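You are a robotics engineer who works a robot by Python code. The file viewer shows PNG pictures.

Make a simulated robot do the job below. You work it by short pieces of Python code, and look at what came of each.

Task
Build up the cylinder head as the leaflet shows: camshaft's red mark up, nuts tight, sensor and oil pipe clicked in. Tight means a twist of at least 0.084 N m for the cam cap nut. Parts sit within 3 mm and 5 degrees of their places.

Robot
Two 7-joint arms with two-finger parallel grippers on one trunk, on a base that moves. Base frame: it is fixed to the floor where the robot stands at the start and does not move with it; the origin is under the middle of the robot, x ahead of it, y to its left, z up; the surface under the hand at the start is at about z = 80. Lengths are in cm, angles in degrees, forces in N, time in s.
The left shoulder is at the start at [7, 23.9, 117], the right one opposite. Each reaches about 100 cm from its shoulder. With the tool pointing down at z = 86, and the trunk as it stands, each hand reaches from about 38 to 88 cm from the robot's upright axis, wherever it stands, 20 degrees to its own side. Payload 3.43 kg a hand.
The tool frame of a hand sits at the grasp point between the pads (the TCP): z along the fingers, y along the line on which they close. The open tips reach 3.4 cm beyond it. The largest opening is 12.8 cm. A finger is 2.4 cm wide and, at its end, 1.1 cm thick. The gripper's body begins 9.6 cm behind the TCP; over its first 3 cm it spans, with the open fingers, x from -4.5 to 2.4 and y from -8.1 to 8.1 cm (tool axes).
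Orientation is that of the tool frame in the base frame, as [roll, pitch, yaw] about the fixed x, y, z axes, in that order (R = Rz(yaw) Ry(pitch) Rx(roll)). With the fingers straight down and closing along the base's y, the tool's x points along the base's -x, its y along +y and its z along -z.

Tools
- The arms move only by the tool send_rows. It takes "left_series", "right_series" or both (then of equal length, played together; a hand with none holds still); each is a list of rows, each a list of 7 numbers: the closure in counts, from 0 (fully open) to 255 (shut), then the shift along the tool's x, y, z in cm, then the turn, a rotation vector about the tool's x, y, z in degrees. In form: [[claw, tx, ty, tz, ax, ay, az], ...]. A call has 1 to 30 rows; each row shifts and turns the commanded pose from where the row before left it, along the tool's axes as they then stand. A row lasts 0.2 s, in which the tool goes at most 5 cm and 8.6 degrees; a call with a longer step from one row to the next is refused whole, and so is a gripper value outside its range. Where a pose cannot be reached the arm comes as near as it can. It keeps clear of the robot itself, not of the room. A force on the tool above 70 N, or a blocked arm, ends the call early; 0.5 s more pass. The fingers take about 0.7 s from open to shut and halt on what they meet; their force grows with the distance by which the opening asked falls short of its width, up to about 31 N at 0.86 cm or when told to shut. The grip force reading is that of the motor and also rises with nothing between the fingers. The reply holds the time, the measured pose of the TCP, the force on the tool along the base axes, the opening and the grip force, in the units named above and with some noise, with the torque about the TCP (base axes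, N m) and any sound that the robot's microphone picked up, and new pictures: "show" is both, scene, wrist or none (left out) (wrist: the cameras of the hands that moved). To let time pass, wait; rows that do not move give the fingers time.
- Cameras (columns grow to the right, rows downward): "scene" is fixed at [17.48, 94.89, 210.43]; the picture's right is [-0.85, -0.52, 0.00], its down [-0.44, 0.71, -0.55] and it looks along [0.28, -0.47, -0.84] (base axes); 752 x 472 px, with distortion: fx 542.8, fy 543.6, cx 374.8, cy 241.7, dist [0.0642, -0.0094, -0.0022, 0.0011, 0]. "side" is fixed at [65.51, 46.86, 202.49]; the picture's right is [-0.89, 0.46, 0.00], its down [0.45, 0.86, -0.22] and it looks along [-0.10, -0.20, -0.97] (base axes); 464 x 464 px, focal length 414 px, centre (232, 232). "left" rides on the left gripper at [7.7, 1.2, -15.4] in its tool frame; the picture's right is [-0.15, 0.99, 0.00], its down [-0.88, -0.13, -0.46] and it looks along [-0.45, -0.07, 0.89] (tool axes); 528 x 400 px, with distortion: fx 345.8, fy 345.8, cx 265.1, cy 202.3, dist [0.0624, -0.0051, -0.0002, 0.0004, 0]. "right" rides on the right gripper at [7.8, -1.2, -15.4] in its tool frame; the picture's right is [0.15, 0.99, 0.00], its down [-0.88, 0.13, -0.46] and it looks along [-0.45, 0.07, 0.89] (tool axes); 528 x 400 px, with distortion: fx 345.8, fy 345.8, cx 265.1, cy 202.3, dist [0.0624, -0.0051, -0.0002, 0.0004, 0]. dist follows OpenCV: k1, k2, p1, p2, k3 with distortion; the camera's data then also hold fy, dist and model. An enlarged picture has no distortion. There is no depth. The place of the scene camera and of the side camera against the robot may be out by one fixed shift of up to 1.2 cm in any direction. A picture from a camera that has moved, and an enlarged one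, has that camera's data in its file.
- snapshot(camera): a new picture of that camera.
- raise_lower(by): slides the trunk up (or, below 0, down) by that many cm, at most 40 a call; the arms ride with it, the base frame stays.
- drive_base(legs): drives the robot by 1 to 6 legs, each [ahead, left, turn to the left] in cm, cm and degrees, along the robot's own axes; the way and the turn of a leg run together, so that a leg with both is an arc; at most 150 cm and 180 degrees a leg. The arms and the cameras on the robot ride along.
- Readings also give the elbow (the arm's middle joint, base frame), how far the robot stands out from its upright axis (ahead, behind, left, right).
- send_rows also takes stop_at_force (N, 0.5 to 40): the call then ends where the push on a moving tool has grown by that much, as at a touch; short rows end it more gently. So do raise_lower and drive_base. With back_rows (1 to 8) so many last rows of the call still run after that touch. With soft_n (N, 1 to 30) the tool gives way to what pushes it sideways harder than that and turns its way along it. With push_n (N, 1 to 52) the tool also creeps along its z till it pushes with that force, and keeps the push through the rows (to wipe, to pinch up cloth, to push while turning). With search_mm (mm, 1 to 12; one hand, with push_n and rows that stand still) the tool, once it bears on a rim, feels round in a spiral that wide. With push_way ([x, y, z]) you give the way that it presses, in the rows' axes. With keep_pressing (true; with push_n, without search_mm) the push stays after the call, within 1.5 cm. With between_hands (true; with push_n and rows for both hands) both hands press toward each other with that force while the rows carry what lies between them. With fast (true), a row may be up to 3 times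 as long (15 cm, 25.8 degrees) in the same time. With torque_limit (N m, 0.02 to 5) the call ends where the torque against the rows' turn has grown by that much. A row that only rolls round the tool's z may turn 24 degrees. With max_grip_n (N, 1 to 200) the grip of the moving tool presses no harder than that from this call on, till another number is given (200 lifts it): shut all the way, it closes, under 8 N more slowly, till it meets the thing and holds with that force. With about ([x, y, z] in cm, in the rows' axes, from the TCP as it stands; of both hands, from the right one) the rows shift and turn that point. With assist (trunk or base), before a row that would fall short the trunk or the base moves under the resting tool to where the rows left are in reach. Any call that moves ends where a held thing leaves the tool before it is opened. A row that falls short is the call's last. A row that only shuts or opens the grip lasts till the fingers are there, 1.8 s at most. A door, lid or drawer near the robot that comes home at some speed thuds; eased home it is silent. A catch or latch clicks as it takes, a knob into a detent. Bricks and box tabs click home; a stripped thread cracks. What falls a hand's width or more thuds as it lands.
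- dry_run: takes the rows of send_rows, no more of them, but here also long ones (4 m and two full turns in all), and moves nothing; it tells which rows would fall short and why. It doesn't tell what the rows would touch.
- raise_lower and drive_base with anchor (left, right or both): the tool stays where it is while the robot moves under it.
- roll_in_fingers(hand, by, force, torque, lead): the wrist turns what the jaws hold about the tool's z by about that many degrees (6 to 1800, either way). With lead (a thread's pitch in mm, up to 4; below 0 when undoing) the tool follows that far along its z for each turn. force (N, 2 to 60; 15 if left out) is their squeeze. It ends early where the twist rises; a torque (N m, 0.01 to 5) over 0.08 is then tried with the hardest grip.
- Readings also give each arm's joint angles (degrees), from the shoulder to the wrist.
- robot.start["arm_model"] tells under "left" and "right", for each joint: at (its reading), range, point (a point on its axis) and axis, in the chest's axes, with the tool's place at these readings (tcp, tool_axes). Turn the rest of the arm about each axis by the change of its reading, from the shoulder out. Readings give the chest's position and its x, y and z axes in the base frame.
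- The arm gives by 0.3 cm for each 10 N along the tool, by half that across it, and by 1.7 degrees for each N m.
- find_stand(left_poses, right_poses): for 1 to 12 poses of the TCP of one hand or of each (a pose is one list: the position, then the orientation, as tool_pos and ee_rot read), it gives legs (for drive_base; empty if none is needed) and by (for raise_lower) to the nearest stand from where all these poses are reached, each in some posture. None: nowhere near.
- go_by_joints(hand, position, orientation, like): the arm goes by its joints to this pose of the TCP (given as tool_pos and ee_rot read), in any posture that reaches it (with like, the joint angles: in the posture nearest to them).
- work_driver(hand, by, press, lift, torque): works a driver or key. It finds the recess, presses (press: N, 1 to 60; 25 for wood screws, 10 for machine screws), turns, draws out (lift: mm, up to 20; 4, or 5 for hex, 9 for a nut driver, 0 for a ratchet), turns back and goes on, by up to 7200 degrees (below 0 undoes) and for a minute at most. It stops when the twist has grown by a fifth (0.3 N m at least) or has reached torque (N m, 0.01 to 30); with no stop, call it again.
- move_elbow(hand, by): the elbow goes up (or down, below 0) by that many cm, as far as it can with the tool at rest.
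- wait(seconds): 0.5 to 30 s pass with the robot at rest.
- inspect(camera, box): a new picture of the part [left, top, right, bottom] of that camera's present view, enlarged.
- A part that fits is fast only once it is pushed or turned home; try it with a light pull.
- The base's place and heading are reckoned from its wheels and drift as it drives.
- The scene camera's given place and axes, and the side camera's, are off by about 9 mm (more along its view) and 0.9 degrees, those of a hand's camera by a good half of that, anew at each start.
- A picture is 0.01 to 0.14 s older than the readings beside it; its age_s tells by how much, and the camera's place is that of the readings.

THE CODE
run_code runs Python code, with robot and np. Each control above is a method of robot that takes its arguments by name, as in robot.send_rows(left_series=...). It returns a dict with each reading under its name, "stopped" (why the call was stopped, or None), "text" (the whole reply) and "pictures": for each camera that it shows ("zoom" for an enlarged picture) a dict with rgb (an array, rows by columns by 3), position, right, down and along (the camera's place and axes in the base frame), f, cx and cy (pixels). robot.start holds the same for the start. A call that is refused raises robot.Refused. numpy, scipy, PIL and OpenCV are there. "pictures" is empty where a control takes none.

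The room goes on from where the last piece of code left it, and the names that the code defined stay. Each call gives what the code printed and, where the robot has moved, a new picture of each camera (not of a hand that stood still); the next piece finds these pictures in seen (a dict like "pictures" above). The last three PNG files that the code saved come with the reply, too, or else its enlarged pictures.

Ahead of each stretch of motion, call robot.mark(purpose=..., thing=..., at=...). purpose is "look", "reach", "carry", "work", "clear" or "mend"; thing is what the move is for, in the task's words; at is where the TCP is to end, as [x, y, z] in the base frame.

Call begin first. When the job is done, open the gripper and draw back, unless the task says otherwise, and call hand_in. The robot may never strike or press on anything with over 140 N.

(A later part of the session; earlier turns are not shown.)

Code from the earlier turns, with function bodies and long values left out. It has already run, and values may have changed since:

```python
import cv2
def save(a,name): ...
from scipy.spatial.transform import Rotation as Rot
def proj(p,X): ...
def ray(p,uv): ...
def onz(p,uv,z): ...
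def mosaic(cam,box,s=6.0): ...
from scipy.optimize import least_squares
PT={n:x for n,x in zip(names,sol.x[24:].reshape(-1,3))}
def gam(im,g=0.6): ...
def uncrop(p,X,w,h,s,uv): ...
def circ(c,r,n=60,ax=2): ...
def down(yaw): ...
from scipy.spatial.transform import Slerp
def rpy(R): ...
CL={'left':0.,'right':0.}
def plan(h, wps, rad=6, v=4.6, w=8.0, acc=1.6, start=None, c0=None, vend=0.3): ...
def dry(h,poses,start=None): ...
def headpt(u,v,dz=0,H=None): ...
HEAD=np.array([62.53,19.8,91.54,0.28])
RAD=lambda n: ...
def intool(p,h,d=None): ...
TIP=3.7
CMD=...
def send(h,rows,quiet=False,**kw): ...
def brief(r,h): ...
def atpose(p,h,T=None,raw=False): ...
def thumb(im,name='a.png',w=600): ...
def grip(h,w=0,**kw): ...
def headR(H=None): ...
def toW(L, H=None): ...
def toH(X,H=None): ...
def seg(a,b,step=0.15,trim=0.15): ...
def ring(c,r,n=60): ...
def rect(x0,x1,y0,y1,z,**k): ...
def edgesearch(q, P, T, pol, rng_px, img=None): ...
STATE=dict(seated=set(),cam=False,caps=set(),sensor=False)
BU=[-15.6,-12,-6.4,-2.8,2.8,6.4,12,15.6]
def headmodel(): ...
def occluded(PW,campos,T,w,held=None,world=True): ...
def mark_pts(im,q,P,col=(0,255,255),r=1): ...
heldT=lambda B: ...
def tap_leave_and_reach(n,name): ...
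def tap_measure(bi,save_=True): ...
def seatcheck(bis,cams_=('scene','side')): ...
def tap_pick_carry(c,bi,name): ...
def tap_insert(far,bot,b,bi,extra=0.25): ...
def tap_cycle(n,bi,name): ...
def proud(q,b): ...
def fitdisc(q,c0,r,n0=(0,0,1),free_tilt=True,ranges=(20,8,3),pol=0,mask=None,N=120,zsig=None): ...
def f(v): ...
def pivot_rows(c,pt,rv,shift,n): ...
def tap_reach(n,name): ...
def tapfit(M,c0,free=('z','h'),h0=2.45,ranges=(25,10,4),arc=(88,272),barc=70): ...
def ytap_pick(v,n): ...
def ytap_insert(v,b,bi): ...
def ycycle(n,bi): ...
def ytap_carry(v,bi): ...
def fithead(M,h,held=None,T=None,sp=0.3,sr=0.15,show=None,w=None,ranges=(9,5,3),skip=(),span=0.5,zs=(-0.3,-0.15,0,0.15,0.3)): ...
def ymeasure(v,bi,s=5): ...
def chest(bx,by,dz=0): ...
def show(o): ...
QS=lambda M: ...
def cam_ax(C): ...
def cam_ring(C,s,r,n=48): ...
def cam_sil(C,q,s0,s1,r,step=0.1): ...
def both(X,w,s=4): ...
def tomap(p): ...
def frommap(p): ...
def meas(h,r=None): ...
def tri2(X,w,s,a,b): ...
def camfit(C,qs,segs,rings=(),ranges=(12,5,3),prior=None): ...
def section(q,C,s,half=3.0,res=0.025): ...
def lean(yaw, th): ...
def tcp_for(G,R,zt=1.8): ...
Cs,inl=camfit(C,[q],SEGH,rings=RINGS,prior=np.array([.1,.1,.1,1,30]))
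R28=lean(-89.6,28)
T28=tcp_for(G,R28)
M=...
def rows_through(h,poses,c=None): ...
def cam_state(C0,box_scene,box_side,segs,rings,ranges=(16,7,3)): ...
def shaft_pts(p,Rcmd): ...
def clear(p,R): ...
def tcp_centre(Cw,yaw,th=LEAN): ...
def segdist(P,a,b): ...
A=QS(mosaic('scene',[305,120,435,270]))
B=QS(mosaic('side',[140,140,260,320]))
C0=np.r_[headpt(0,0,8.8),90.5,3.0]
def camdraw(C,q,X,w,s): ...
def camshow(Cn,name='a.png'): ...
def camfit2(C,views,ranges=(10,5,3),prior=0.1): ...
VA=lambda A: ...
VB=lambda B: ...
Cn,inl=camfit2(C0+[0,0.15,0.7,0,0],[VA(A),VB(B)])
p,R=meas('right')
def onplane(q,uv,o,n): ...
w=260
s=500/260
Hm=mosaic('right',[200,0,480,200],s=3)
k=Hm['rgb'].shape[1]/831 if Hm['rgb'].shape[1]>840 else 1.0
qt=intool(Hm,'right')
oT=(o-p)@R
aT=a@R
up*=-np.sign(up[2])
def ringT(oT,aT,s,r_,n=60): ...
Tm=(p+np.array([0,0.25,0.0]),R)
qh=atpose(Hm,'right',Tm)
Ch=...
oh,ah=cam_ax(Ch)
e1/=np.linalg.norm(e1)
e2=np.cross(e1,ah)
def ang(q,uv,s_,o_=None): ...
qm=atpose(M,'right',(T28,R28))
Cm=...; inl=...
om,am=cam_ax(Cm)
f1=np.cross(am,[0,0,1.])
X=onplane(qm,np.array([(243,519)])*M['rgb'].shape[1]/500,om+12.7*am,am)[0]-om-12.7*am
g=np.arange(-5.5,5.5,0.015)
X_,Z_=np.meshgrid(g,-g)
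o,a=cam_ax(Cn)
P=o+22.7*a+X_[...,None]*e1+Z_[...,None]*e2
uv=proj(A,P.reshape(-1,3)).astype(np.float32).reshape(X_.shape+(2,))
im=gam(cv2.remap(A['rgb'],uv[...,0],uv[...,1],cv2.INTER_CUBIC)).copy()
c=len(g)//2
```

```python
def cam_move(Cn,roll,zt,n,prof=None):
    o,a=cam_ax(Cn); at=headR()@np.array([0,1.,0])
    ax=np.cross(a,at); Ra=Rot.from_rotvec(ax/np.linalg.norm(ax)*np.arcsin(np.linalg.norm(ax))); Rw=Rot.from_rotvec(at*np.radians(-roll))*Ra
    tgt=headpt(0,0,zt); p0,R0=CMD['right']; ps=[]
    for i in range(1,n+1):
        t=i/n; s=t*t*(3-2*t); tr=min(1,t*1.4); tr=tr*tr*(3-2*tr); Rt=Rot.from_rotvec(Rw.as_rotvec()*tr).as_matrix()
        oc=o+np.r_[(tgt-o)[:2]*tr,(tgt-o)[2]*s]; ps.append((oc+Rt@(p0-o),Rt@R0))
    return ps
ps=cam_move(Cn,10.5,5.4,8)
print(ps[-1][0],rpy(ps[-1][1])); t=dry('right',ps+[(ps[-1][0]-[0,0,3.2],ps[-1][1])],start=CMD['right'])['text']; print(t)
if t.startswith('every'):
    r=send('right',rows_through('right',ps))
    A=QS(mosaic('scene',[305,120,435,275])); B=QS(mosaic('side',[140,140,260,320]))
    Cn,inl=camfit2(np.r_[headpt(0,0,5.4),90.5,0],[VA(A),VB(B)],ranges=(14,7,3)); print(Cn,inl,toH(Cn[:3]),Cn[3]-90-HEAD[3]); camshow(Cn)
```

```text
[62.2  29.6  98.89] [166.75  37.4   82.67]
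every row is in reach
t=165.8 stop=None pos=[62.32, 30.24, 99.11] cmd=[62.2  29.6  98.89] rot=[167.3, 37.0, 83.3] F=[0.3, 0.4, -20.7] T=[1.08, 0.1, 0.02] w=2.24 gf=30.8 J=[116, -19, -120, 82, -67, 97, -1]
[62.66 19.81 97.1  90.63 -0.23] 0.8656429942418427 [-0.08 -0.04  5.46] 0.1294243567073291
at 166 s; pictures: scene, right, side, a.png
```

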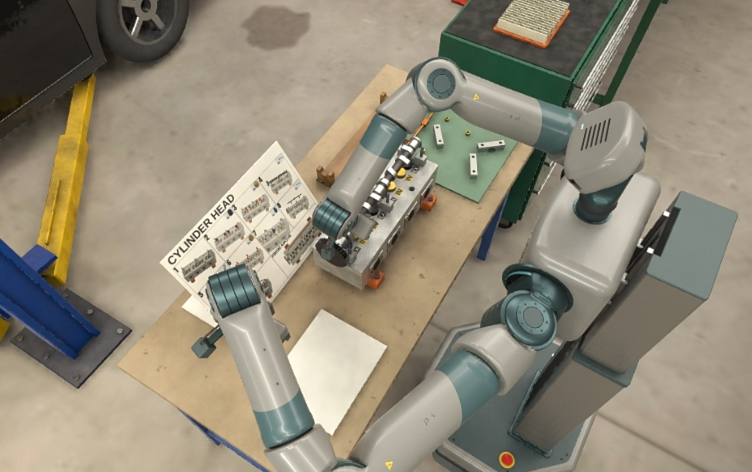

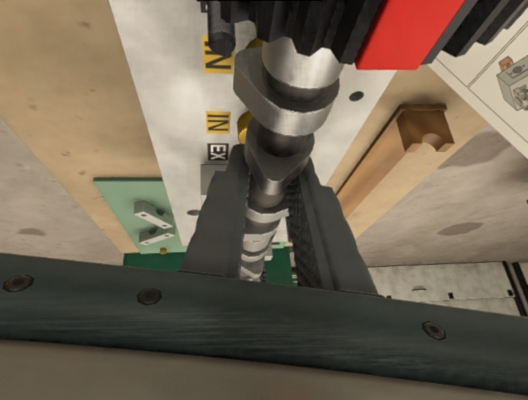

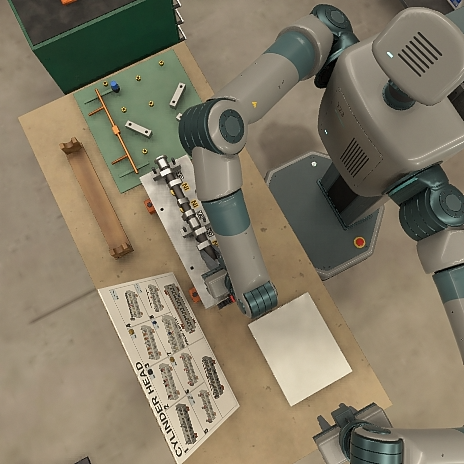

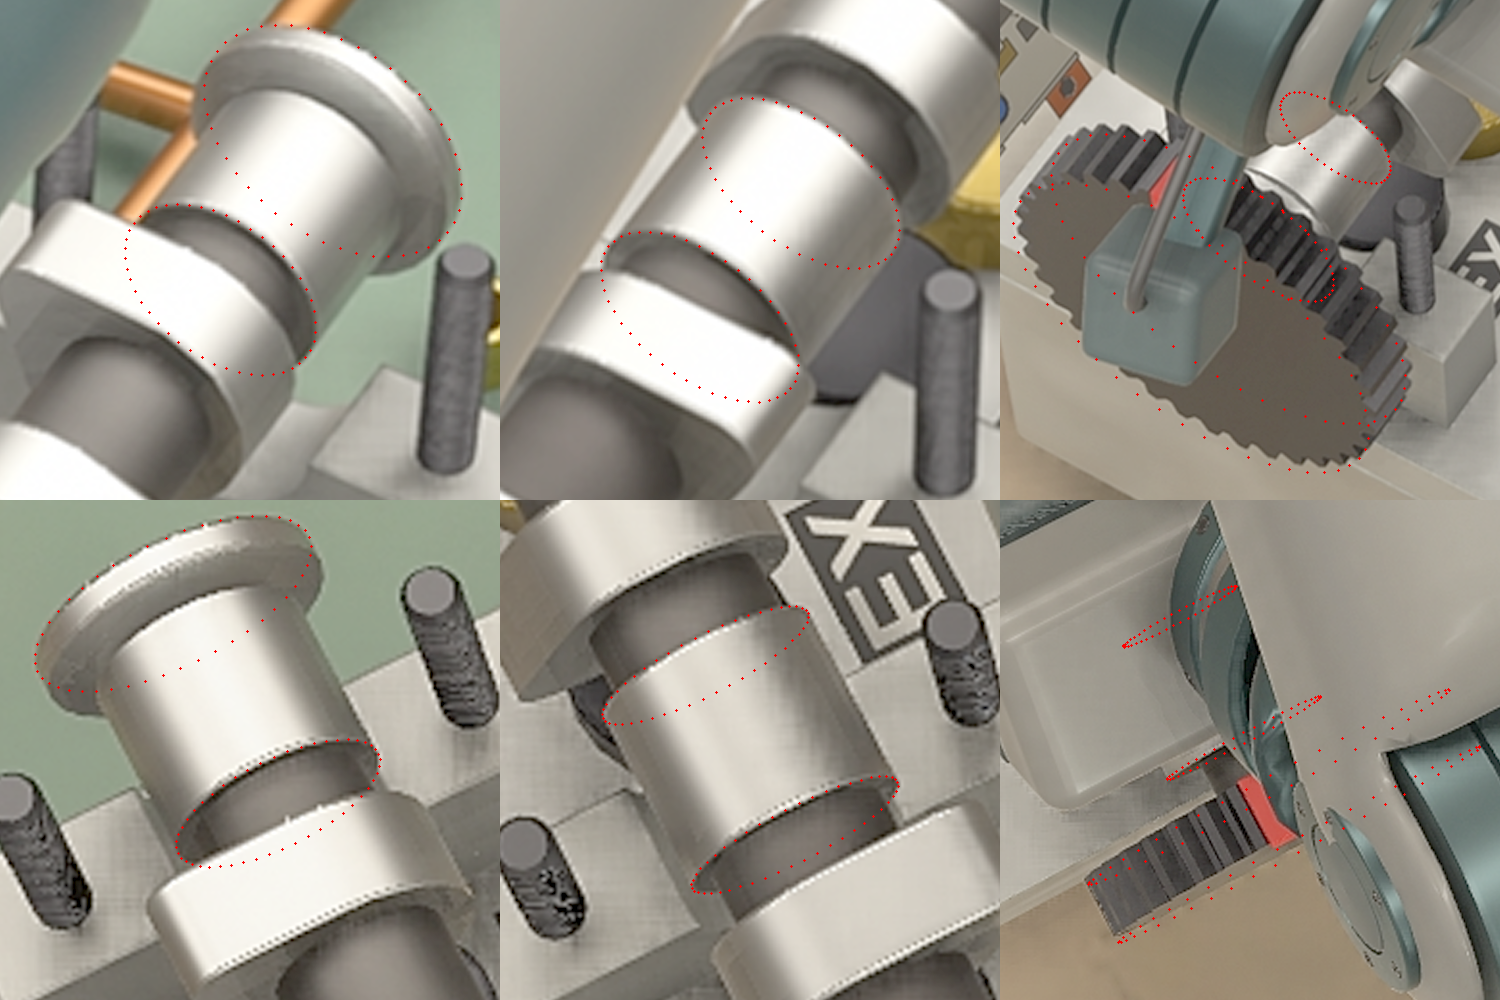

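```python
p0,R0=CMD['right']; ps=[]
for z_,f_ in ((0.3,0.5),(0.75,1),(1.25,1),(1.7,1),(2.1,1),(2.4,1),(2.65,1),(2.85,1),(3.05,1)): ps.append((p0+[0.05*f_,0.02*f_,-z_],R0))
r=send('right',rows_through('right',ps)+[[255.,0,0,0,0,0,0]]*2)
A=QS(mosaic('scene',[305,120,435,275])); B=QS(mosaic('side',[140,140,260,320]))
Cn,inl=camfit2(np.r_[headpt(0,0,2.9),90.5,0],[VA(A),VB(B)],ranges=(12,6,3)); print(Cn,inl,toH(Cn[:3]),Cn[3]-90-HEAD[3]); camshow(Cn)
```

```text
t=168.9 stop=None pos=[62.36, 30.32, 96.43] cmd=[62.25 29.62 95.84] rot=[166.5, 37.1, 82.6] F=[3.4, -1.3, -10.4] T=[1.09, 0.0, -0.02] w=2.24 gf=30.9 J=[112, -19, -118, 81, -72, 98, 2]
[62.75 19.79 94.5  90.41 -0.11] 0.7889546351084813 [ 0.01 -0.06  2.86] -0.087809635905305
at 169 s; pictures: scene, right, side, a.png
```

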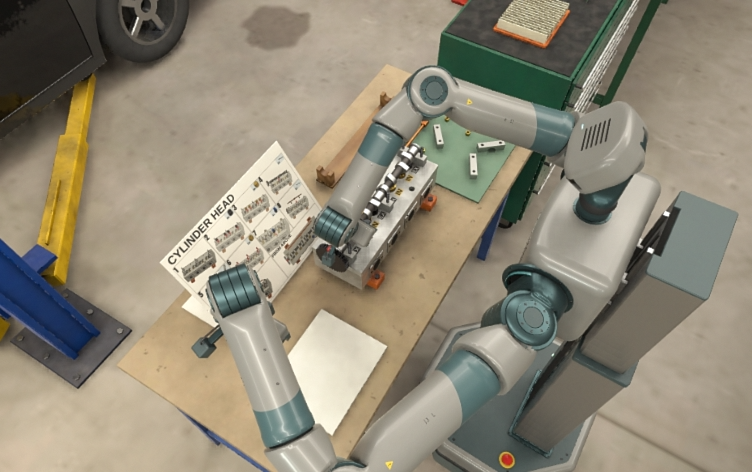

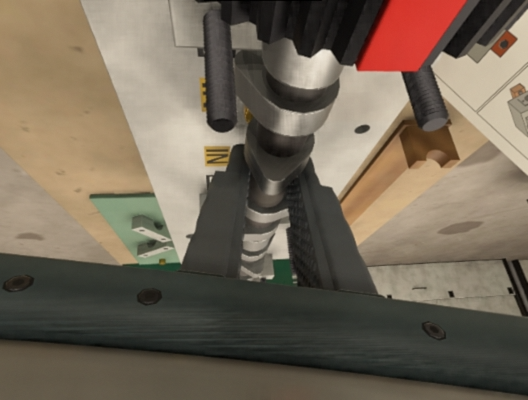

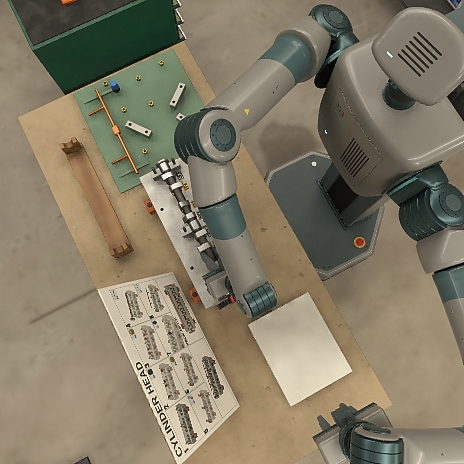

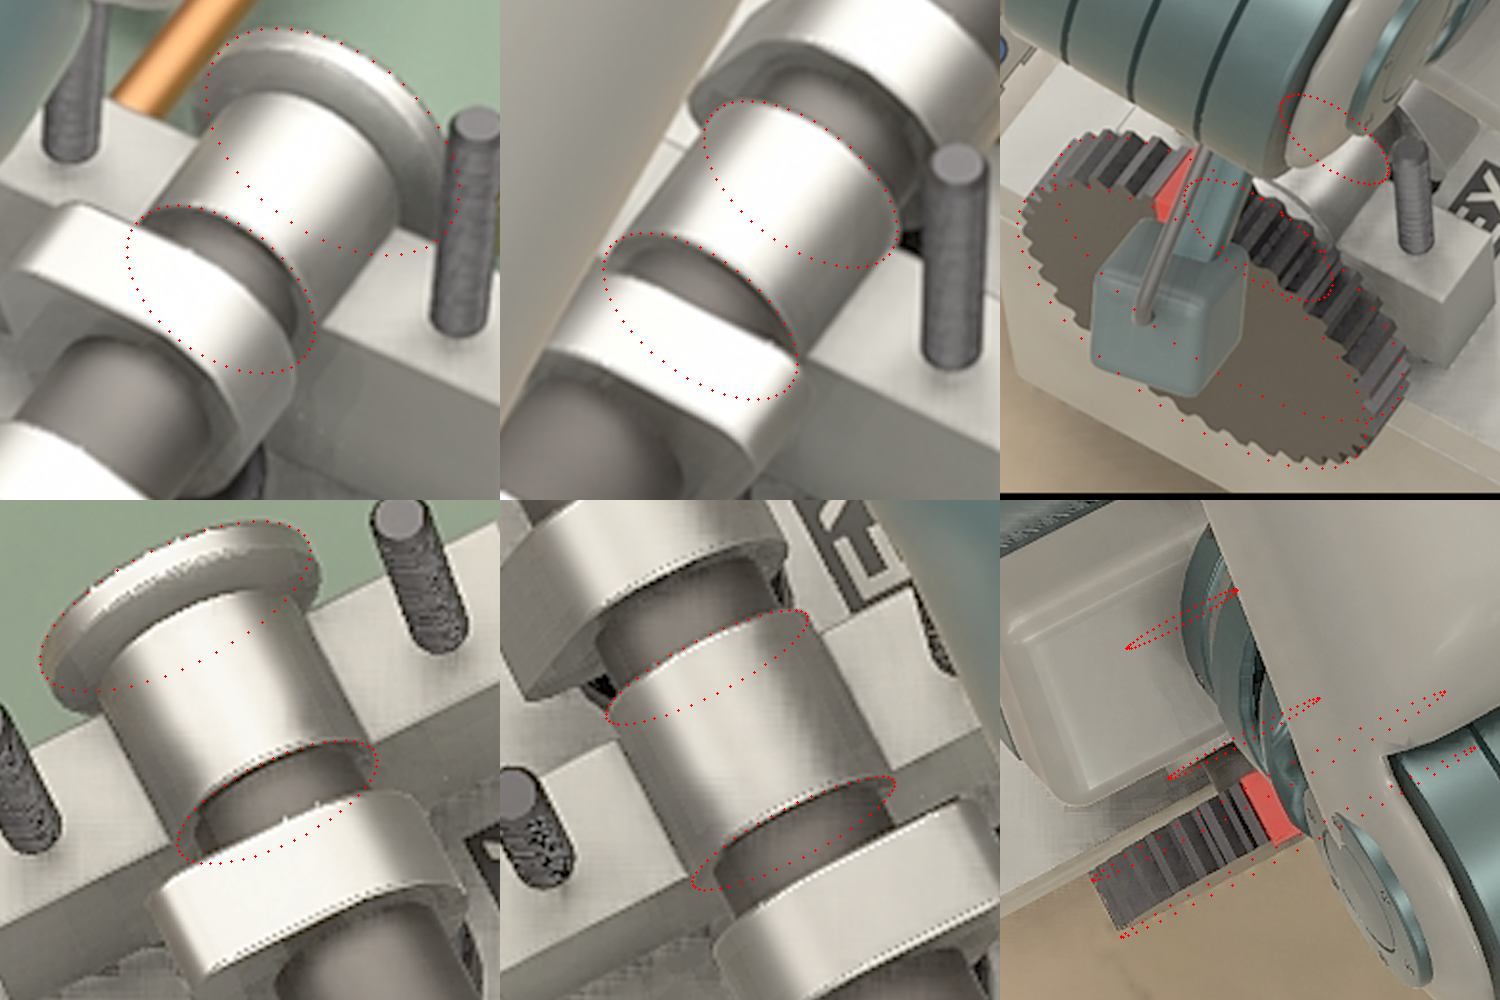

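```python
o,a=cam_ax(Cn); Xc=o+20.5*a; w=260; s=500/260
for uv in [(1240,778),(1276,845)]: print('side far edge',toH(onz(B,uncrop(B,Xc,w,w,s,(uv[0]-1000,uv[1]-500)),HEAD[2]+2.85+4.5)[0]))
def facepic(q,s_=22.7,half=5.2,res=0.015):
    g=np.arange(-half,half,res); X_,Z_=np.meshgrid(g,-g); P=toW(np.c_[X_.ravel(),np.full(X_.size,s_),2.85+Z_.ravel()])
    uv=proj(q,P).astype(np.float32).reshape(X_.shape+(2,)); im=gam(cv2.remap(q['rgb'],uv[...,0],uv[...,1],cv2.INTER_CUBIC)).copy(); c=len(g)//2
    cv2.circle(im,(c,c),int(4.4/res),(0,255,0),1)
    for dx in (-0.6,0.6): cv2.line(im,(int(c+dx/res),0),(int(c+dx/res),c),(0,255,0),1)
    return im
save(facepic(A,22.6),'a.png')
```

```text
side far edge [ 0.63 21.12  7.35]
side far edge [ 0.61 22.73  7.35]
at 169 s; pictures: a.png
```

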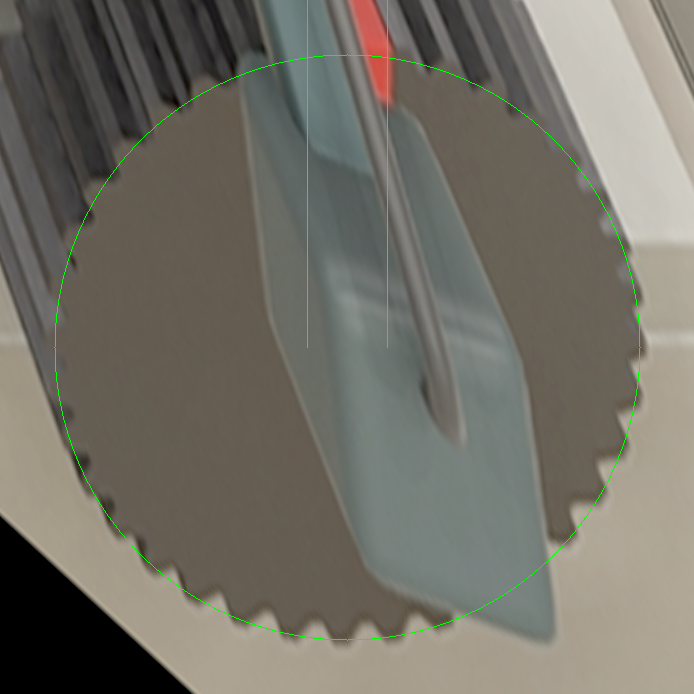

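```python
c=255.
r=send('right',[[c]+list(map(float,CMD['right'][1].T@np.array([0,0,-0.12])+np.array([-0.03,0,0])))+[0,0.75,0]]*2,quiet=True)
robot.mark(purpose='clear',thing='camshaft',at=[62.3,31,106])
r=grip('right',5.2)
CMD['right']=(meas('right')[0],CMD['right'][1]); STATE['cam']=True
def capinfo(n):
    a,b=PT[n+'1'],PT[n+'2']; return (a+b)/2,np.degrees(np.arctan2(*(b-a)[1::-1]))
for n in 'ABC': print(n,capinfo(n))
cc,cd=capinfo('C'); ZC=cc[2]-1.6+TIP
robot.mark(purpose='reach',thing='cam cap',at=[cc[0],cc[1],ZC])
p0,R0=CMD['right']; Rc=down(cd-90); hov=np.r_[cc[:2]-Rc[:2,0]*0.12,ZC+3.0]
W=[(p0+R0@[0,0,-4]+[0,0,1.5],R0),([62.5,26,108],lean(88,22),9.8),([hov[0],hov[1]+4,106],Rc),(hov+[0,0,7],Rc),(hov+[0,0,0.8],Rc)]
rows,P,Rr=plan('right',W,rad=[2.5,5,10,4],start=CMD['right'],vend=0.6); print(len(rows),[ (p.round(0).tolist()) for p in P[::3]])
t=dry('right',[(P[i],Rr[i]) for i in range(2,len(P),2)],start=CMD['right'])['text']; print(t)
if t.startswith('every'):
    c=rows[-1][0]; r=send('right',rows+[[c,0,0,dz,0,0,0] for dz in (0.45,0.25,0.1)])
A=QS(mosaic('scene',[315,190,375,275])); save(facepic(A,22.6),'a.png')
```

```text
t=172.8 stop=None pos=[62.54, 30.07, 96.33] cmd=[62.25 29.57 95.63] rot=[166.7, 36.0, 83.2] F=[-0.5, 0.1, 0.1] T=[0.0, -0.04, -0.03] w=5.22 gf=0.1 J=[112, -18, -118, 82, -72, 97, 2]
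A (array([ 48.39, -24.27,  82.6 ]), np.float64(40.52807848360456))
B (array([ 49.47, -14.04,  82.61]), np.float64(118.51934126981757))
C (array([ 64.35, -19.4 ,  82.59]), np.float64(126.75046114073862))
19 [[62.0, 30.0, 96.0], [62.0, 30.0, 103.0], [63.0, 20.0, 108.0], [63.0, 6.0, 107.0], [64.0, -8.0, 106.0], [64.0, -18.0, 99.0], [64.0, -19.0, 90.0]]
every row is in reach
t=178.0 stop=None pos=[64.41, -19.26, 87.07] cmd=[ 64.25 -19.47  87.69] rot=[-179.9, 0.2, 37.0] F=[0.0, -0.4, 0.4] T=[0.02, 0.03, 0.03] w=9.77 gf=0.0 J=[108, 61, -124, 107, -87, 70, 5]
at 178 s; pictures: scene, right, side, a.png
```

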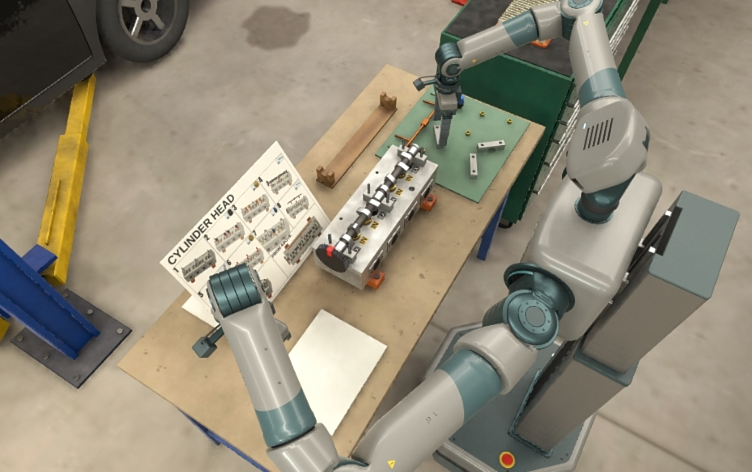

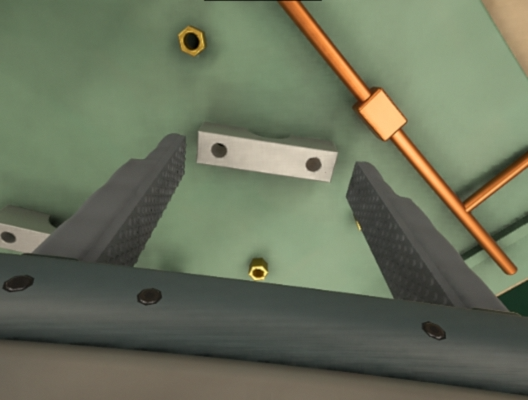

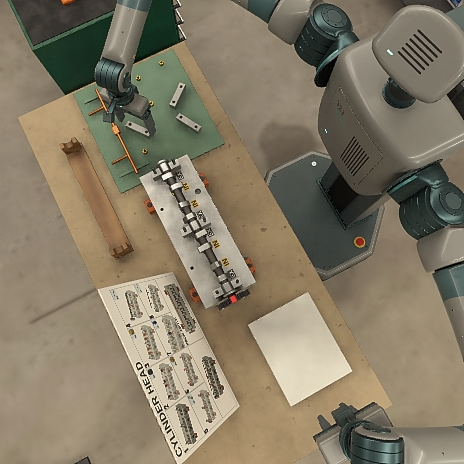

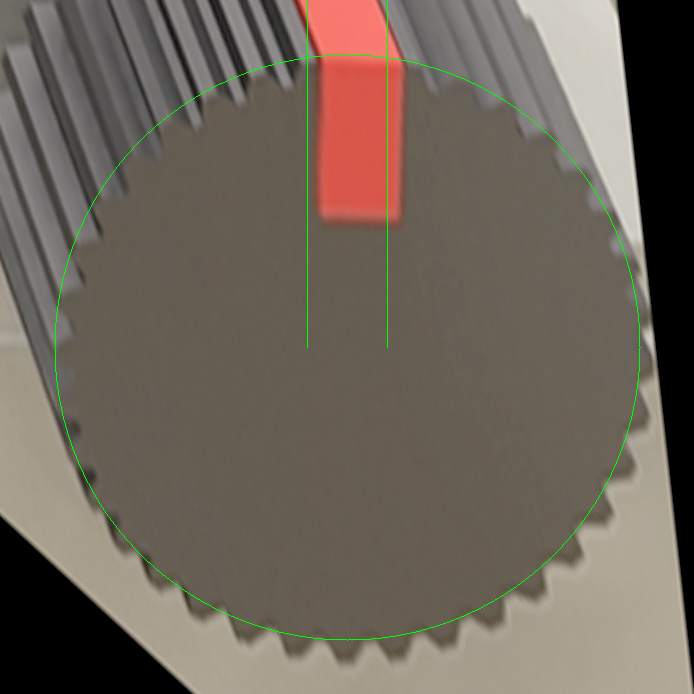

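```python
A=QS(mosaic('scene',[305,130,435,275])); B=QS(mosaic('side',[140,140,260,320]))
VB2=lambda B:(B,[(-10.9,-7.8,1.14),(7.6,10.9,1.14),(-14.6,-13,1.14),(13,14.6,1.14)],[(-17.2,1.4,30,150),(1.2,1.4,30,150),(-1.2,1.4,30,150),(17.2,1.4,30,150)])
VA2=lambda A:(A,[(-10.9,-8.2,1.14),(7.6,10.4,1.14)],[(-17.2,1.4,60,150),(-1.2,1.4,60,150),(1.2,1.4,60,150),(17.2,1.4,60,150)])
Cn,inl=camfit2(np.r_[headpt(0,0.1,2.85),90.5,0],[VA2(A),VB2(B)],ranges=(10,5,3)); print(inl,toH(Cn[:3]),Cn[3]-90-HEAD[3],Cn[4])
def capfit(M,v0,free_z=True,h='right',ranges=(30,10,4),edges=True):
    # v: x,y,z of the top's centre in the tool frame, yaw; cap long axis along tool y
    qt=intool(M,h); P=[];T=[];pol=[]
    for y in (-2.9,2.9): a,b=ring([0,y,0],0.463,50); P.append(a);T.append(b);pol+=[1]*50
    P=np.vstack(P);T=np.vstack(T);pol=np.array(pol); v=np.array(v0,float); v0=v.copy()
    Rz=lambda v:Rot.from_euler('z',v[3],degrees=True).as_matrix()
    for rg in ranges:
        E,n,ok,g=edgesearch(qt,P@Rz(v).T+v[:3],T@Rz(v).T,pol,rg*M['f']/2075)
        s=least_squares(lambda v:np.r_[((proj(qt,P[ok]@Rz(v).T+v[:3])-E[ok])*n[ok]).sum(1),(v[2]-v0[2])*(1 if free_z else 1000)],v,loss='soft_l1',f_scale=max(0.7,rg/8)); v=s.x
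    return v,np.mean(abs(s.fun[:-1])<1.2)
def cappic(): return mosaic('right',[185,115,345,215],s=6)
M=cappic(); v,inl=capfit(M,[0.12,0,4.5,0]); print(v,inl)
print('implied',cc-CMD['right'][1]@v[:3],meas('right')[0]); thumb(M['rgb'],w=500)
```

```text
0.9090909090909091 [0.01 0.09 2.86] -0.0010711909317425716 -0.18546683290400984
[ 0.36 -0.2   4.4   0.12] 0.55
implied [ 64.18 -19.77  87.  ] [ 64.19 -19.66  87.06]
at 178 s; pictures: a.png
```

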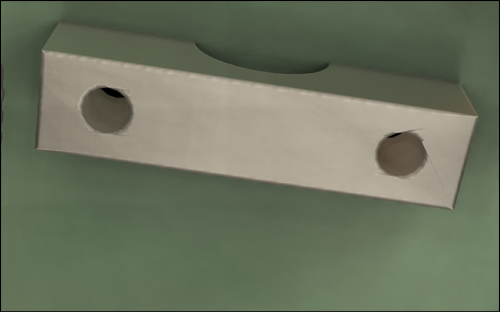

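```python
def capfit(M,v0,free_z=True,h='right',ranges=(30,10,4),ends=True,show=None):
    qt=intool(M,h); P=[];T=[];pol=[]
    for y in (-2.9,2.9): a,b=ring([0,y,0],0.463,40); P.append(a);T.append(b);pol+=[1]*40
    sg=[((0.97,-3.8,0.02),(0.97,3.8,0.02)),((-0.98,3.8,0.02),(-0.98,-3.8,0.02))]+([((0.8,4.18,0.02),(-0.8,4.18,0.02)),((-0.8,-4.18,0.02),(0.8,-4.18,0.02))] if ends else [])
    for k,(a,b) in enumerate(sg): a,b=seg(a,b,step=0.15 if k<2 else 0.06,trim=0); P.append(a);T.append(b);pol+=[-1]*len(a)
    P=np.vstack(P);T=np.vstack(T);pol=np.array(pol); v=np.array(v0,float); v0=v.copy()
    Rz=lambda v:Rot.from_euler('z',v[3],degrees=True).as_matrix()
    for rg in ranges:
        E,n,ok,g=edgesearch(qt,P@Rz(v).T+v[:3],T@Rz(v).T,pol,rg*M['f']/2075)
        s=least_squares(lambda v:np.r_[((proj(qt,P[ok]@Rz(v).T+v[:3])-E[ok])*n[ok]).sum(1),(v[2]-v0[2])*(1 if free_z else 1000)],v,loss='soft_l1',f_scale=max(0.7,rg/8)); v=s.x
    if show is not None: mark_pts(show,qt,P@Rz(v).T+v[:3],(255,0,0),1)
    return v,np.mean(abs(s.fun[:-1])<1.5)
v,inl=capfit(M,v,ranges=(10,5,3)); print(v,inl)
def cap_pick(v,cc):
    p,R=CMD['right']; CMD['right']=(cc-R@v[:3],R)
    dx,dy,dz=v[0]-0.12,v[1]+0.0,v[2]-(TIP-1.6); c=CL['right']
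    r=send('right',[[c,dx*.55,dy*.5,dz*.2,0,0,v[3]*.6],[c,dx*.35,dy*.3,dz*.33,0,0,v[3]*.4],[c,0,0,dz*.32,0,0,0],[c,0,0,dz*.15,0,0,0]],quiet=True,stop_at_force=5)
    if r['stopped']: brief(r,'right'); return None
    v1,i1=capfit(cappic(),[0.12,0,TIP-1.6,0])
    r=grip('right',quiet=True)
    M=cappic(); im=M['rgb'].copy(); v2,i2=capfit(M,[v1[0],0,v1[2],0],free_z=False,ends=False,ranges=(15,6,3),show=im)
    print('before',v1,round(i1,2),'gripped',v2,round(i2,2),r['right_grip_width'],r['right_ft_force']); thumb(im,w=500)
    return v2 if 8.1<r['right_grip_width']<8.45 else None
if inl>0.5: v2=cap_pick(v,cc)
```

```text
[ 0.33 -0.18  4.52  0.1 ] 0.6567796610169492
before [0.28 0.01 1.92 0.13] 0.67 gripped [ 0.26 -0.    1.92 -0.14] 0.71 8.3 [0.1, -0.8, -0.3]
at 181 s; pictures: scene, right, side, a.png
```

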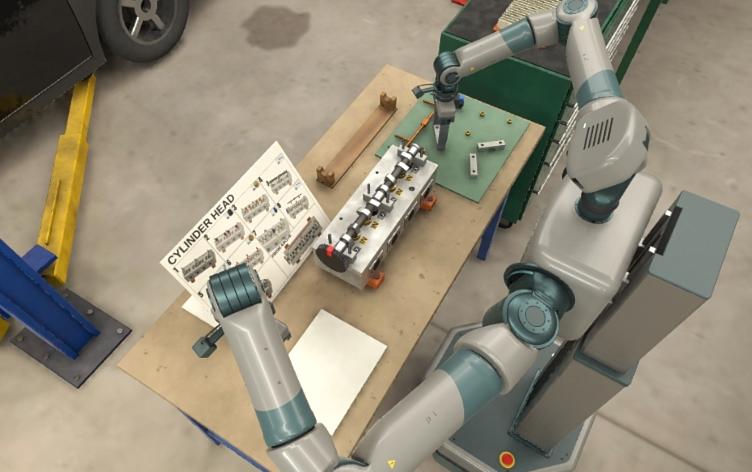

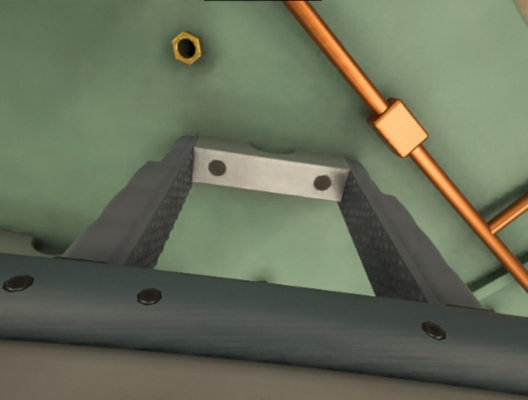

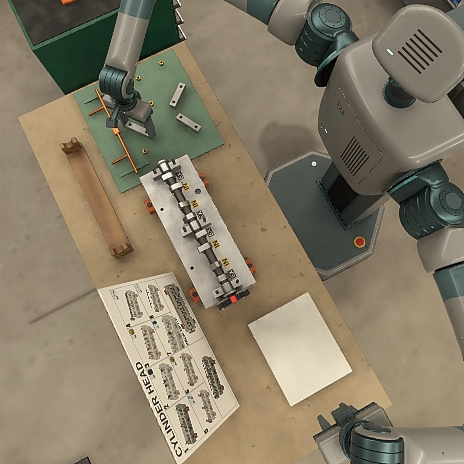

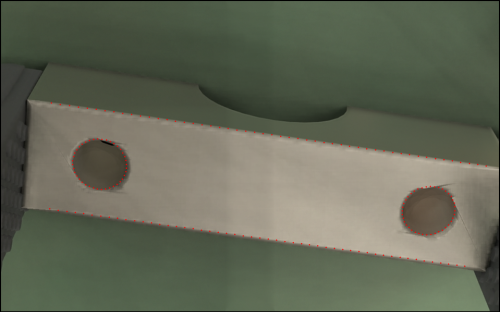

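```python
def cappic(): return mosaic('right',[178,115,360,215],s=6)
v1,i1=capfit(cappic(),v2,ends=False,ranges=(6,3)); print(v1,i1)
STUD_R=0.4; STUD_TOP=6.58
def headmodel():
    P=[];T=[];pol=[];lab=[]
    def add(pt,po,l): P.append(pt[0]);T.append(pt[1]);pol.extend([po]*len(pt[0]));lab.extend([l]*len(pt[0]))
    for i,u in enumerate(BU):
        ex=i in(0,3,4,7)
        add(rect(-3.6,-2.0,u-1.2,u+1.2,0.01,step=0.15,trim=0.2),1 if ex else 0,f'l{i+1}')
    if not STATE['sensor']: add(ring([-5.2,-9.2,0],0.842,45),1,'sh')
    add(ring([5.9,-9.2,0],0.447,30),1,'p1'); add(ring([5.9,9.2,0],0.447,30),1,'p2')
    add(rect(-7.48,7.48,-20.48,20.48,0,step=0.3,trim=0.4),-1,'out')
    return np.vstack(P),np.vstack(T),np.array(pol),np.array(lab)
def studfit(q,v,u,z0,z1,r_=0.39,rng=10):
    # sideways offset (cm) of a stud's two silhouettes, across the line of sight; and that direction
    b=headpt(u,v); d=(b-q['position'])*[1,1,0]; d/=np.linalg.norm(d); w=np.cross([0,0,1.],d); zs=np.arange(z0,z1,0.05); out=[]
    for sg in (1,-1):
        P=b+sg*r_*w+zs[:,None]*np.array([0,0,1.]); uv=proj(q,P); uv2=proj(q,P+sg*0.01*w)
        E,n,ok,g=edgesearch(q,P,np.tile([0,0,1.],(len(P),1)),np.zeros(len(P)),rng)
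        out.append(np.median((((E-uv)*n).sum(1)/((uv2-uv)*n).sum(1)*0.01*sg)[ok]) if ok.sum()>3 else np.nan)
    return np.array(out),w
TU=[-18.4,0,18.4]
def heldC(v): return lambda B:(abs(B[...,0]-v[0])<1.2)&(abs(B[...,1])<4.4)&(B[...,2]>v[2]-0.1)&(B[...,2]<v[2]+2.45)
def cap_measure(v,k,s=4,span=0.5):
    M=mosaic('right',[110,10,440,275],s=s); im=gam(M['rgb']).copy()
    Ta,d,info=fithead(M,'right',heldC(v),show=im,span=span); q=atpose(M,'right',Ta)
    v3,i3=capfit(M,v,free_z=False,ends=False,ranges=(12,5,3),show=im)
    zb=toH(Ta[0]+Ta[1]@(v3[:3]+[0,0,2.3]))[2]
    for sv in (-2.9,2.9):
        mark_pts(im,q,circ(headpt(TU[k],sv,2.85),0.4,20),(0,255,255),1)
    Cb=toH(Ta[0]+Ta[1]@(v3[:3]+[0,0,2.3]))-[0,TU[k],0]
    ydir=headR().T@Ta[1]@Rot.from_euler('z',v3[3],degrees=True).apply([0,1,0]); yaw=(np.degrees(np.arctan2(ydir[1],ydir[0]))+90)%180-90
    print('d',d,info,'\ncap',v3,round(i3,2),'cap bottom rel. tower',Cb,'yaw',round(yaw,2))
    return Cb,yaw,Ta,im
def cap_carry(v,k):
    p,R=CMD['right']; Rp=down(90+HEAD[3]+v[3]); t=headpt(TU[k],0,STUD_TOP+0.65+2.3)-Rp@v[:3]+OFFC
    robot.mark(purpose='carry',thing='cam cap',at=[t[0],t[1],t[2]-4.4])
    rows,P,Rr=plan('right',[(p+[0,0,4],R),([p[0],p[1],107],None),([t[0],t[1],107],Rp),(t+[0,0,0.8],Rp)],rad=[1,(14,9),(5,3)],start=CMD['right'],vend=0.6)
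    return send('right',rows+[[255.,0,0,dz,0,0,0] for dz in (0.45,0.25,0.1)])
OFFC=np.zeros(3)
v2=np.r_[v1[:3],v2[3]] if i1>0.55 else v2
r=cap_carry(v2,1)
Cb,yaw,Ta,im=cap_measure(v2,1); thumb(im,w=900)
```

```text
[ 0.3  -0.    1.84 -0.13] 0.7637362637362637
Traceback (most recent call last):
  File "code74", line 43, in <module>
    r=cap_carry(v2,1)
  File "code74", line 39, in cap_carry
    rows,P,Rr=plan('right',[(p+[0,0,4],R),([p[0],p[1],107],None),([t[0],t[1],107],Rp),(t+[0,0,0.8],Rp)],rad=[1,(14,9),(5,3)],start=CMD['right'],vend=0.6)
              ~~~~^^^^^^^^^^^^^^^^^^^^^^^^^^^^^^^^^^^^^^^^^^^^^^^^^^^^^^^^^^^^^^^^^^^^^^^^^^^^^^^^^^^^^^^^^^^^^^^^^^^^^^^^^^^^^^^^^^^^^^^^^^^^^^^^^^^^^^^
  File "code14", line 38, in plan
    pts,par=smoothpath(P,rad); par=np.clip(par,0,len(P)-1)
            ~~~~~~~~~~^^^^^^^
  File "code14", line 22, in smoothpath
    la=np.linalg.norm(P[i]-P[i-1]); lb=np.linalg.norm(P[i+1]-P[i]); rr=rad[i-1] if np.ndim(rad) else rad
                                                                                   ~~~~~~~^^^^^
ValueError: setting an array element with a sequence. The requested array has an inhomogeneous shape after 1 dimensions. The detected shape was (3,) + inhomogeneous part.
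at 181 s; pictures: 889_zoom.png, 890_zoom.png, 891_zoom.png
```

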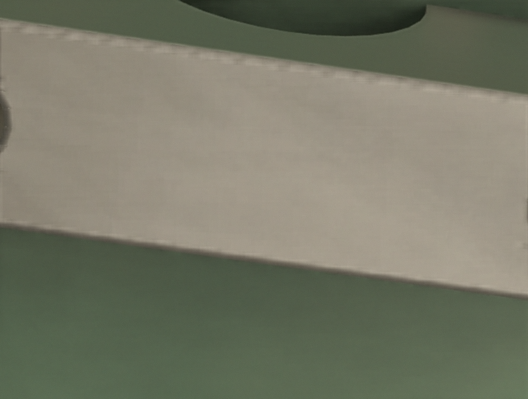

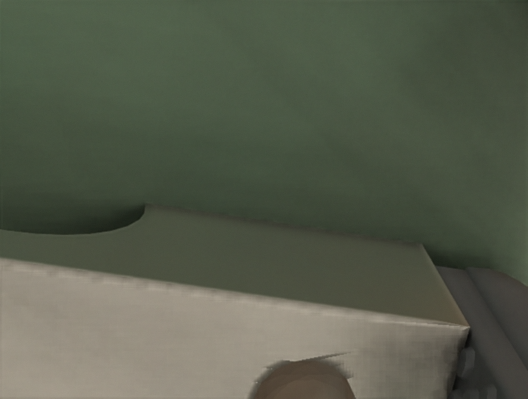

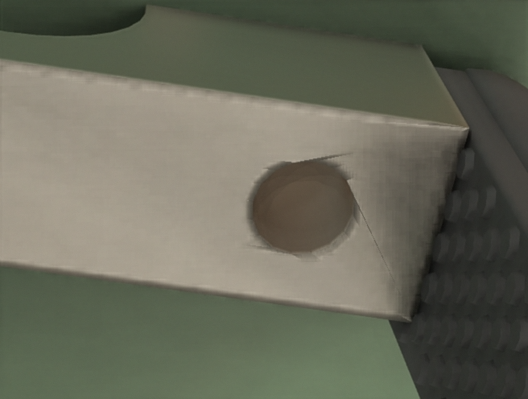

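```python
def cap_carry(v,k):
    p,R=CMD['right']; Rp=down(90+HEAD[3]+v[3]); t=headpt(TU[k],0,STUD_TOP+0.65+2.3)-Rp@v[:3]+OFFC
    robot.mark(purpose='carry',thing='cam cap',at=[t[0],t[1],t[2]-4.4])
    Rm=Slerp([0,1],Rot.from_matrix([R,Rp]))(0.45).as_matrix()
    rows,P,Rr=plan('right',[(p+[0,0,3],R),([p[0],p[1],107],Rm),([t[0],t[1],107],Rp),(t+[0,0,0.8],Rp)],rad=[(1,1),(10,9),(5,3)],start=CMD['right'],vend=0.6)
    return send('right',rows+[[255.,0,0,dz,0,0,0] for dz in (0.45,0.25,0.1)])
v2=np.array([0.28,0,1.88,-0.13])
r=cap_carry(v2,1)
Cb,yaw,Ta,im=cap_measure(v2,1); thumb(im,w=900)
```

```text
t=185.3 stop=None pos=[63.03, 20.28, 102.92] cmd=[ 62.74  19.57 103.05] rot=[180.0, 0.1, 90.4] F=[0.0, 0.3, -1.9] T=[0.03, -0.02, 0.04] w=8.3 gf=30.9 J=[113, 18, -104, 105, -71, 79, -8]
d [ 0.1   0.21 -0.11 -0.06 -0.03  0.01] {'l2': (24, 0.2), 'l3': (19, 0.2), 'l5': (24, 0.1), 'l6': (19, 0.3), 'out': (82, 0.6), 'p1': (30, 0.8), 'p2': (8, 0.6), 'sh': (45, 0.3)} 
cap [ 0.28  0.    1.88 -0.1 ] 0.96 cap bottom rel. tower [0.1  0.2  7.12] yaw -0.02
at 185 s; pictures: scene, right, side, a.png
```

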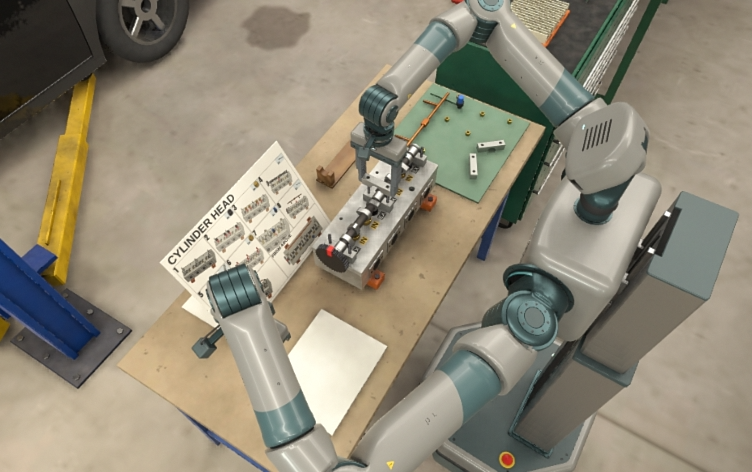

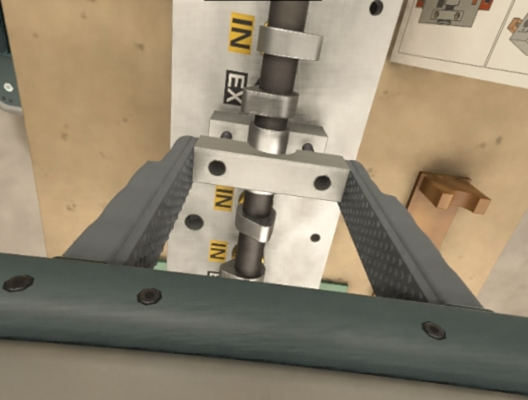

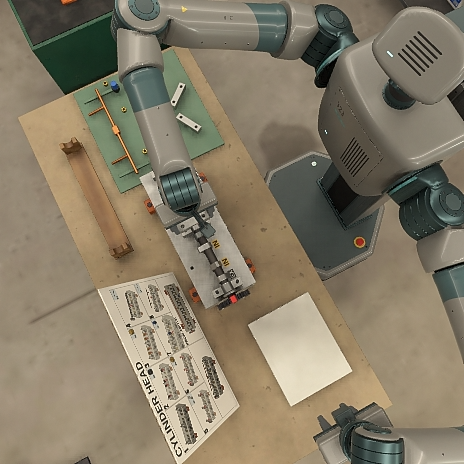

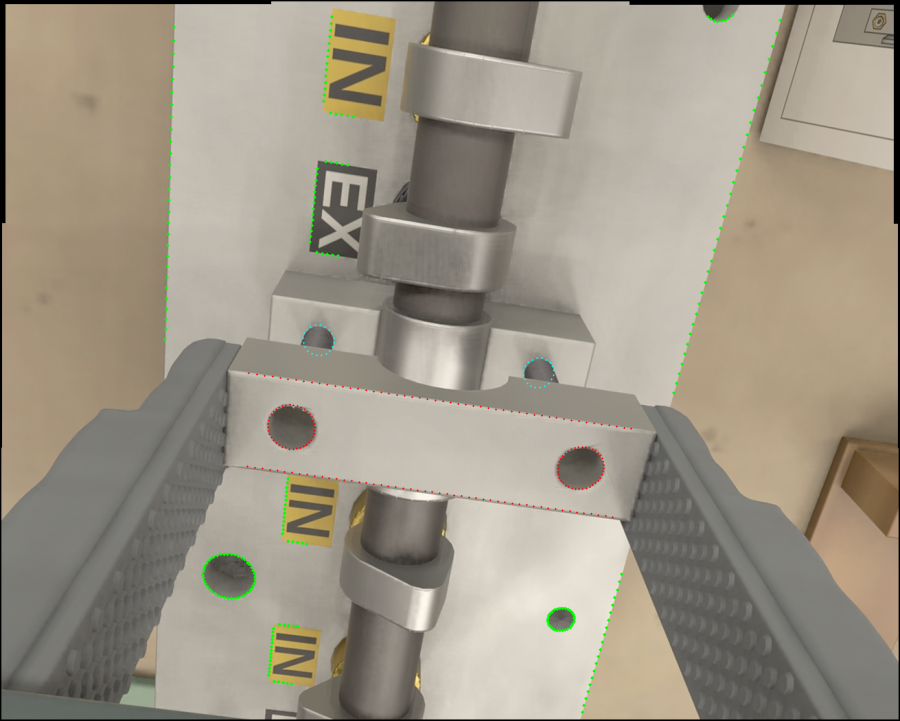

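```python
def wrows(h,steps,c=None,rot=None):
    # world-frame steps -> rows (no turn, or a turn about the tool z in the first row)
    R=CMD[h][1]; rows=[[CL[h] if c is None else c]+list(map(float,R.T@np.array(s,float)))+[0.,0.,0.] for s in steps]
    if rot: rows[0][6]=float(rot)
    return rows
def cap_seat(v,k,Cb,yaw):
    for it in range(2):
        e=-(headR()@[Cb[0],Cb[1],0])
        if np.hypot(*e[:2])<0.08: break
        if np.hypot(*e[:2])>0.6 or abs(yaw)>1.5: print('odd'); return False
        dz=max(0,min(0.25,Cb[2]-STUD_TOP-0.28)); e=e*[0.75,0.85,0]
        send('right',wrows('right',[e*0.6-[0,0,dz/2],e*0.4-[0,0,dz/2]],rot=yaw if abs(yaw)>0.3 else None),quiet=True)
        Cb,yaw,Ta,im=cap_measure(v,k,span=0.5)
    e=-(headR()@[Cb[0],Cb[1],0])*0.5
    if np.hypot(*Cb[:2])>0.14: thumb(im,w=700); return False
    D=Cb[2]-2.85+0.3; g=Cb[2]-STUD_TOP; rest=D-g-0.5
    r=send('right',wrows('right',[e-[0,0,g*0.5],[0,0,-g*0.5-0.1],[0,0,-0.4]]+[[0,0,-rest*f] for f in (0.13,0.14,0.14,0.14,0.14,0.13,0.11,0.07)]),stop_at_force=6)
    Cb,yaw,Ta,im=cap_measure(v,k,s=3); thumb(im,w=600)
    return Cb[2]<3.1
print(cap_seat(v2,1,Cb,yaw))
```

```text
d [ 0.08  0.17 -0.06 -0.04 -0.03  0.02] {'l2': (24, 0.2), 'l3': (17, 0.2), 'l5': (24, 0.2), 'l6': (18, 0.1), 'out': (80, 0.5), 'p1': (30, 0.8), 'sh': (45, 0.3)} 
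cap [ 0.28  0.    1.88 -0.1 ] 0.96 cap bottom rel. tower [ 0.01 -0.    6.92] yaw -0.01
t=188.9 stop=stopped in row 11 (right hand): the force on the tool changed by as much as was asked; the commanded pose now lies on the row's line, as far along as the tool got pos=[62.64, 20.11, 98.6] cmd=[62.57 19.67 98.66] rot=[179.8, 0.1, 90.6] F=[2.6, -0.7, -0.1] T=[-0.02, -0.12, -0.03] w=8.3 gf=30.8 J=[110, 18, -106, 107, -75, 75, -6]
   >> stopped in row 11 (right hand): the force on the tool changed by as much as was asked; the commanded pose now lies on the row's line, as far along as the tool got
d [ 0.13  0.02 -0.04 -0.1  -0.1   0.02] {'l3': (24, 0.2), 'l4': (5, 0.3), 'l5': (24, 0.1), 'l6': (18, 0.1), 'out': (65, 0.6), 'p1': (30, 0.7), 'p2': (5, 0.4), 'sh': (45, 0.3)} 
cap [ 0.28 -0.    1.88 -0.14] 0.88 cap bottom rel. tower [-0.03  0.11  2.79] yaw 0.03
True
at 189 s; pictures: scene, right, side, a.png
```

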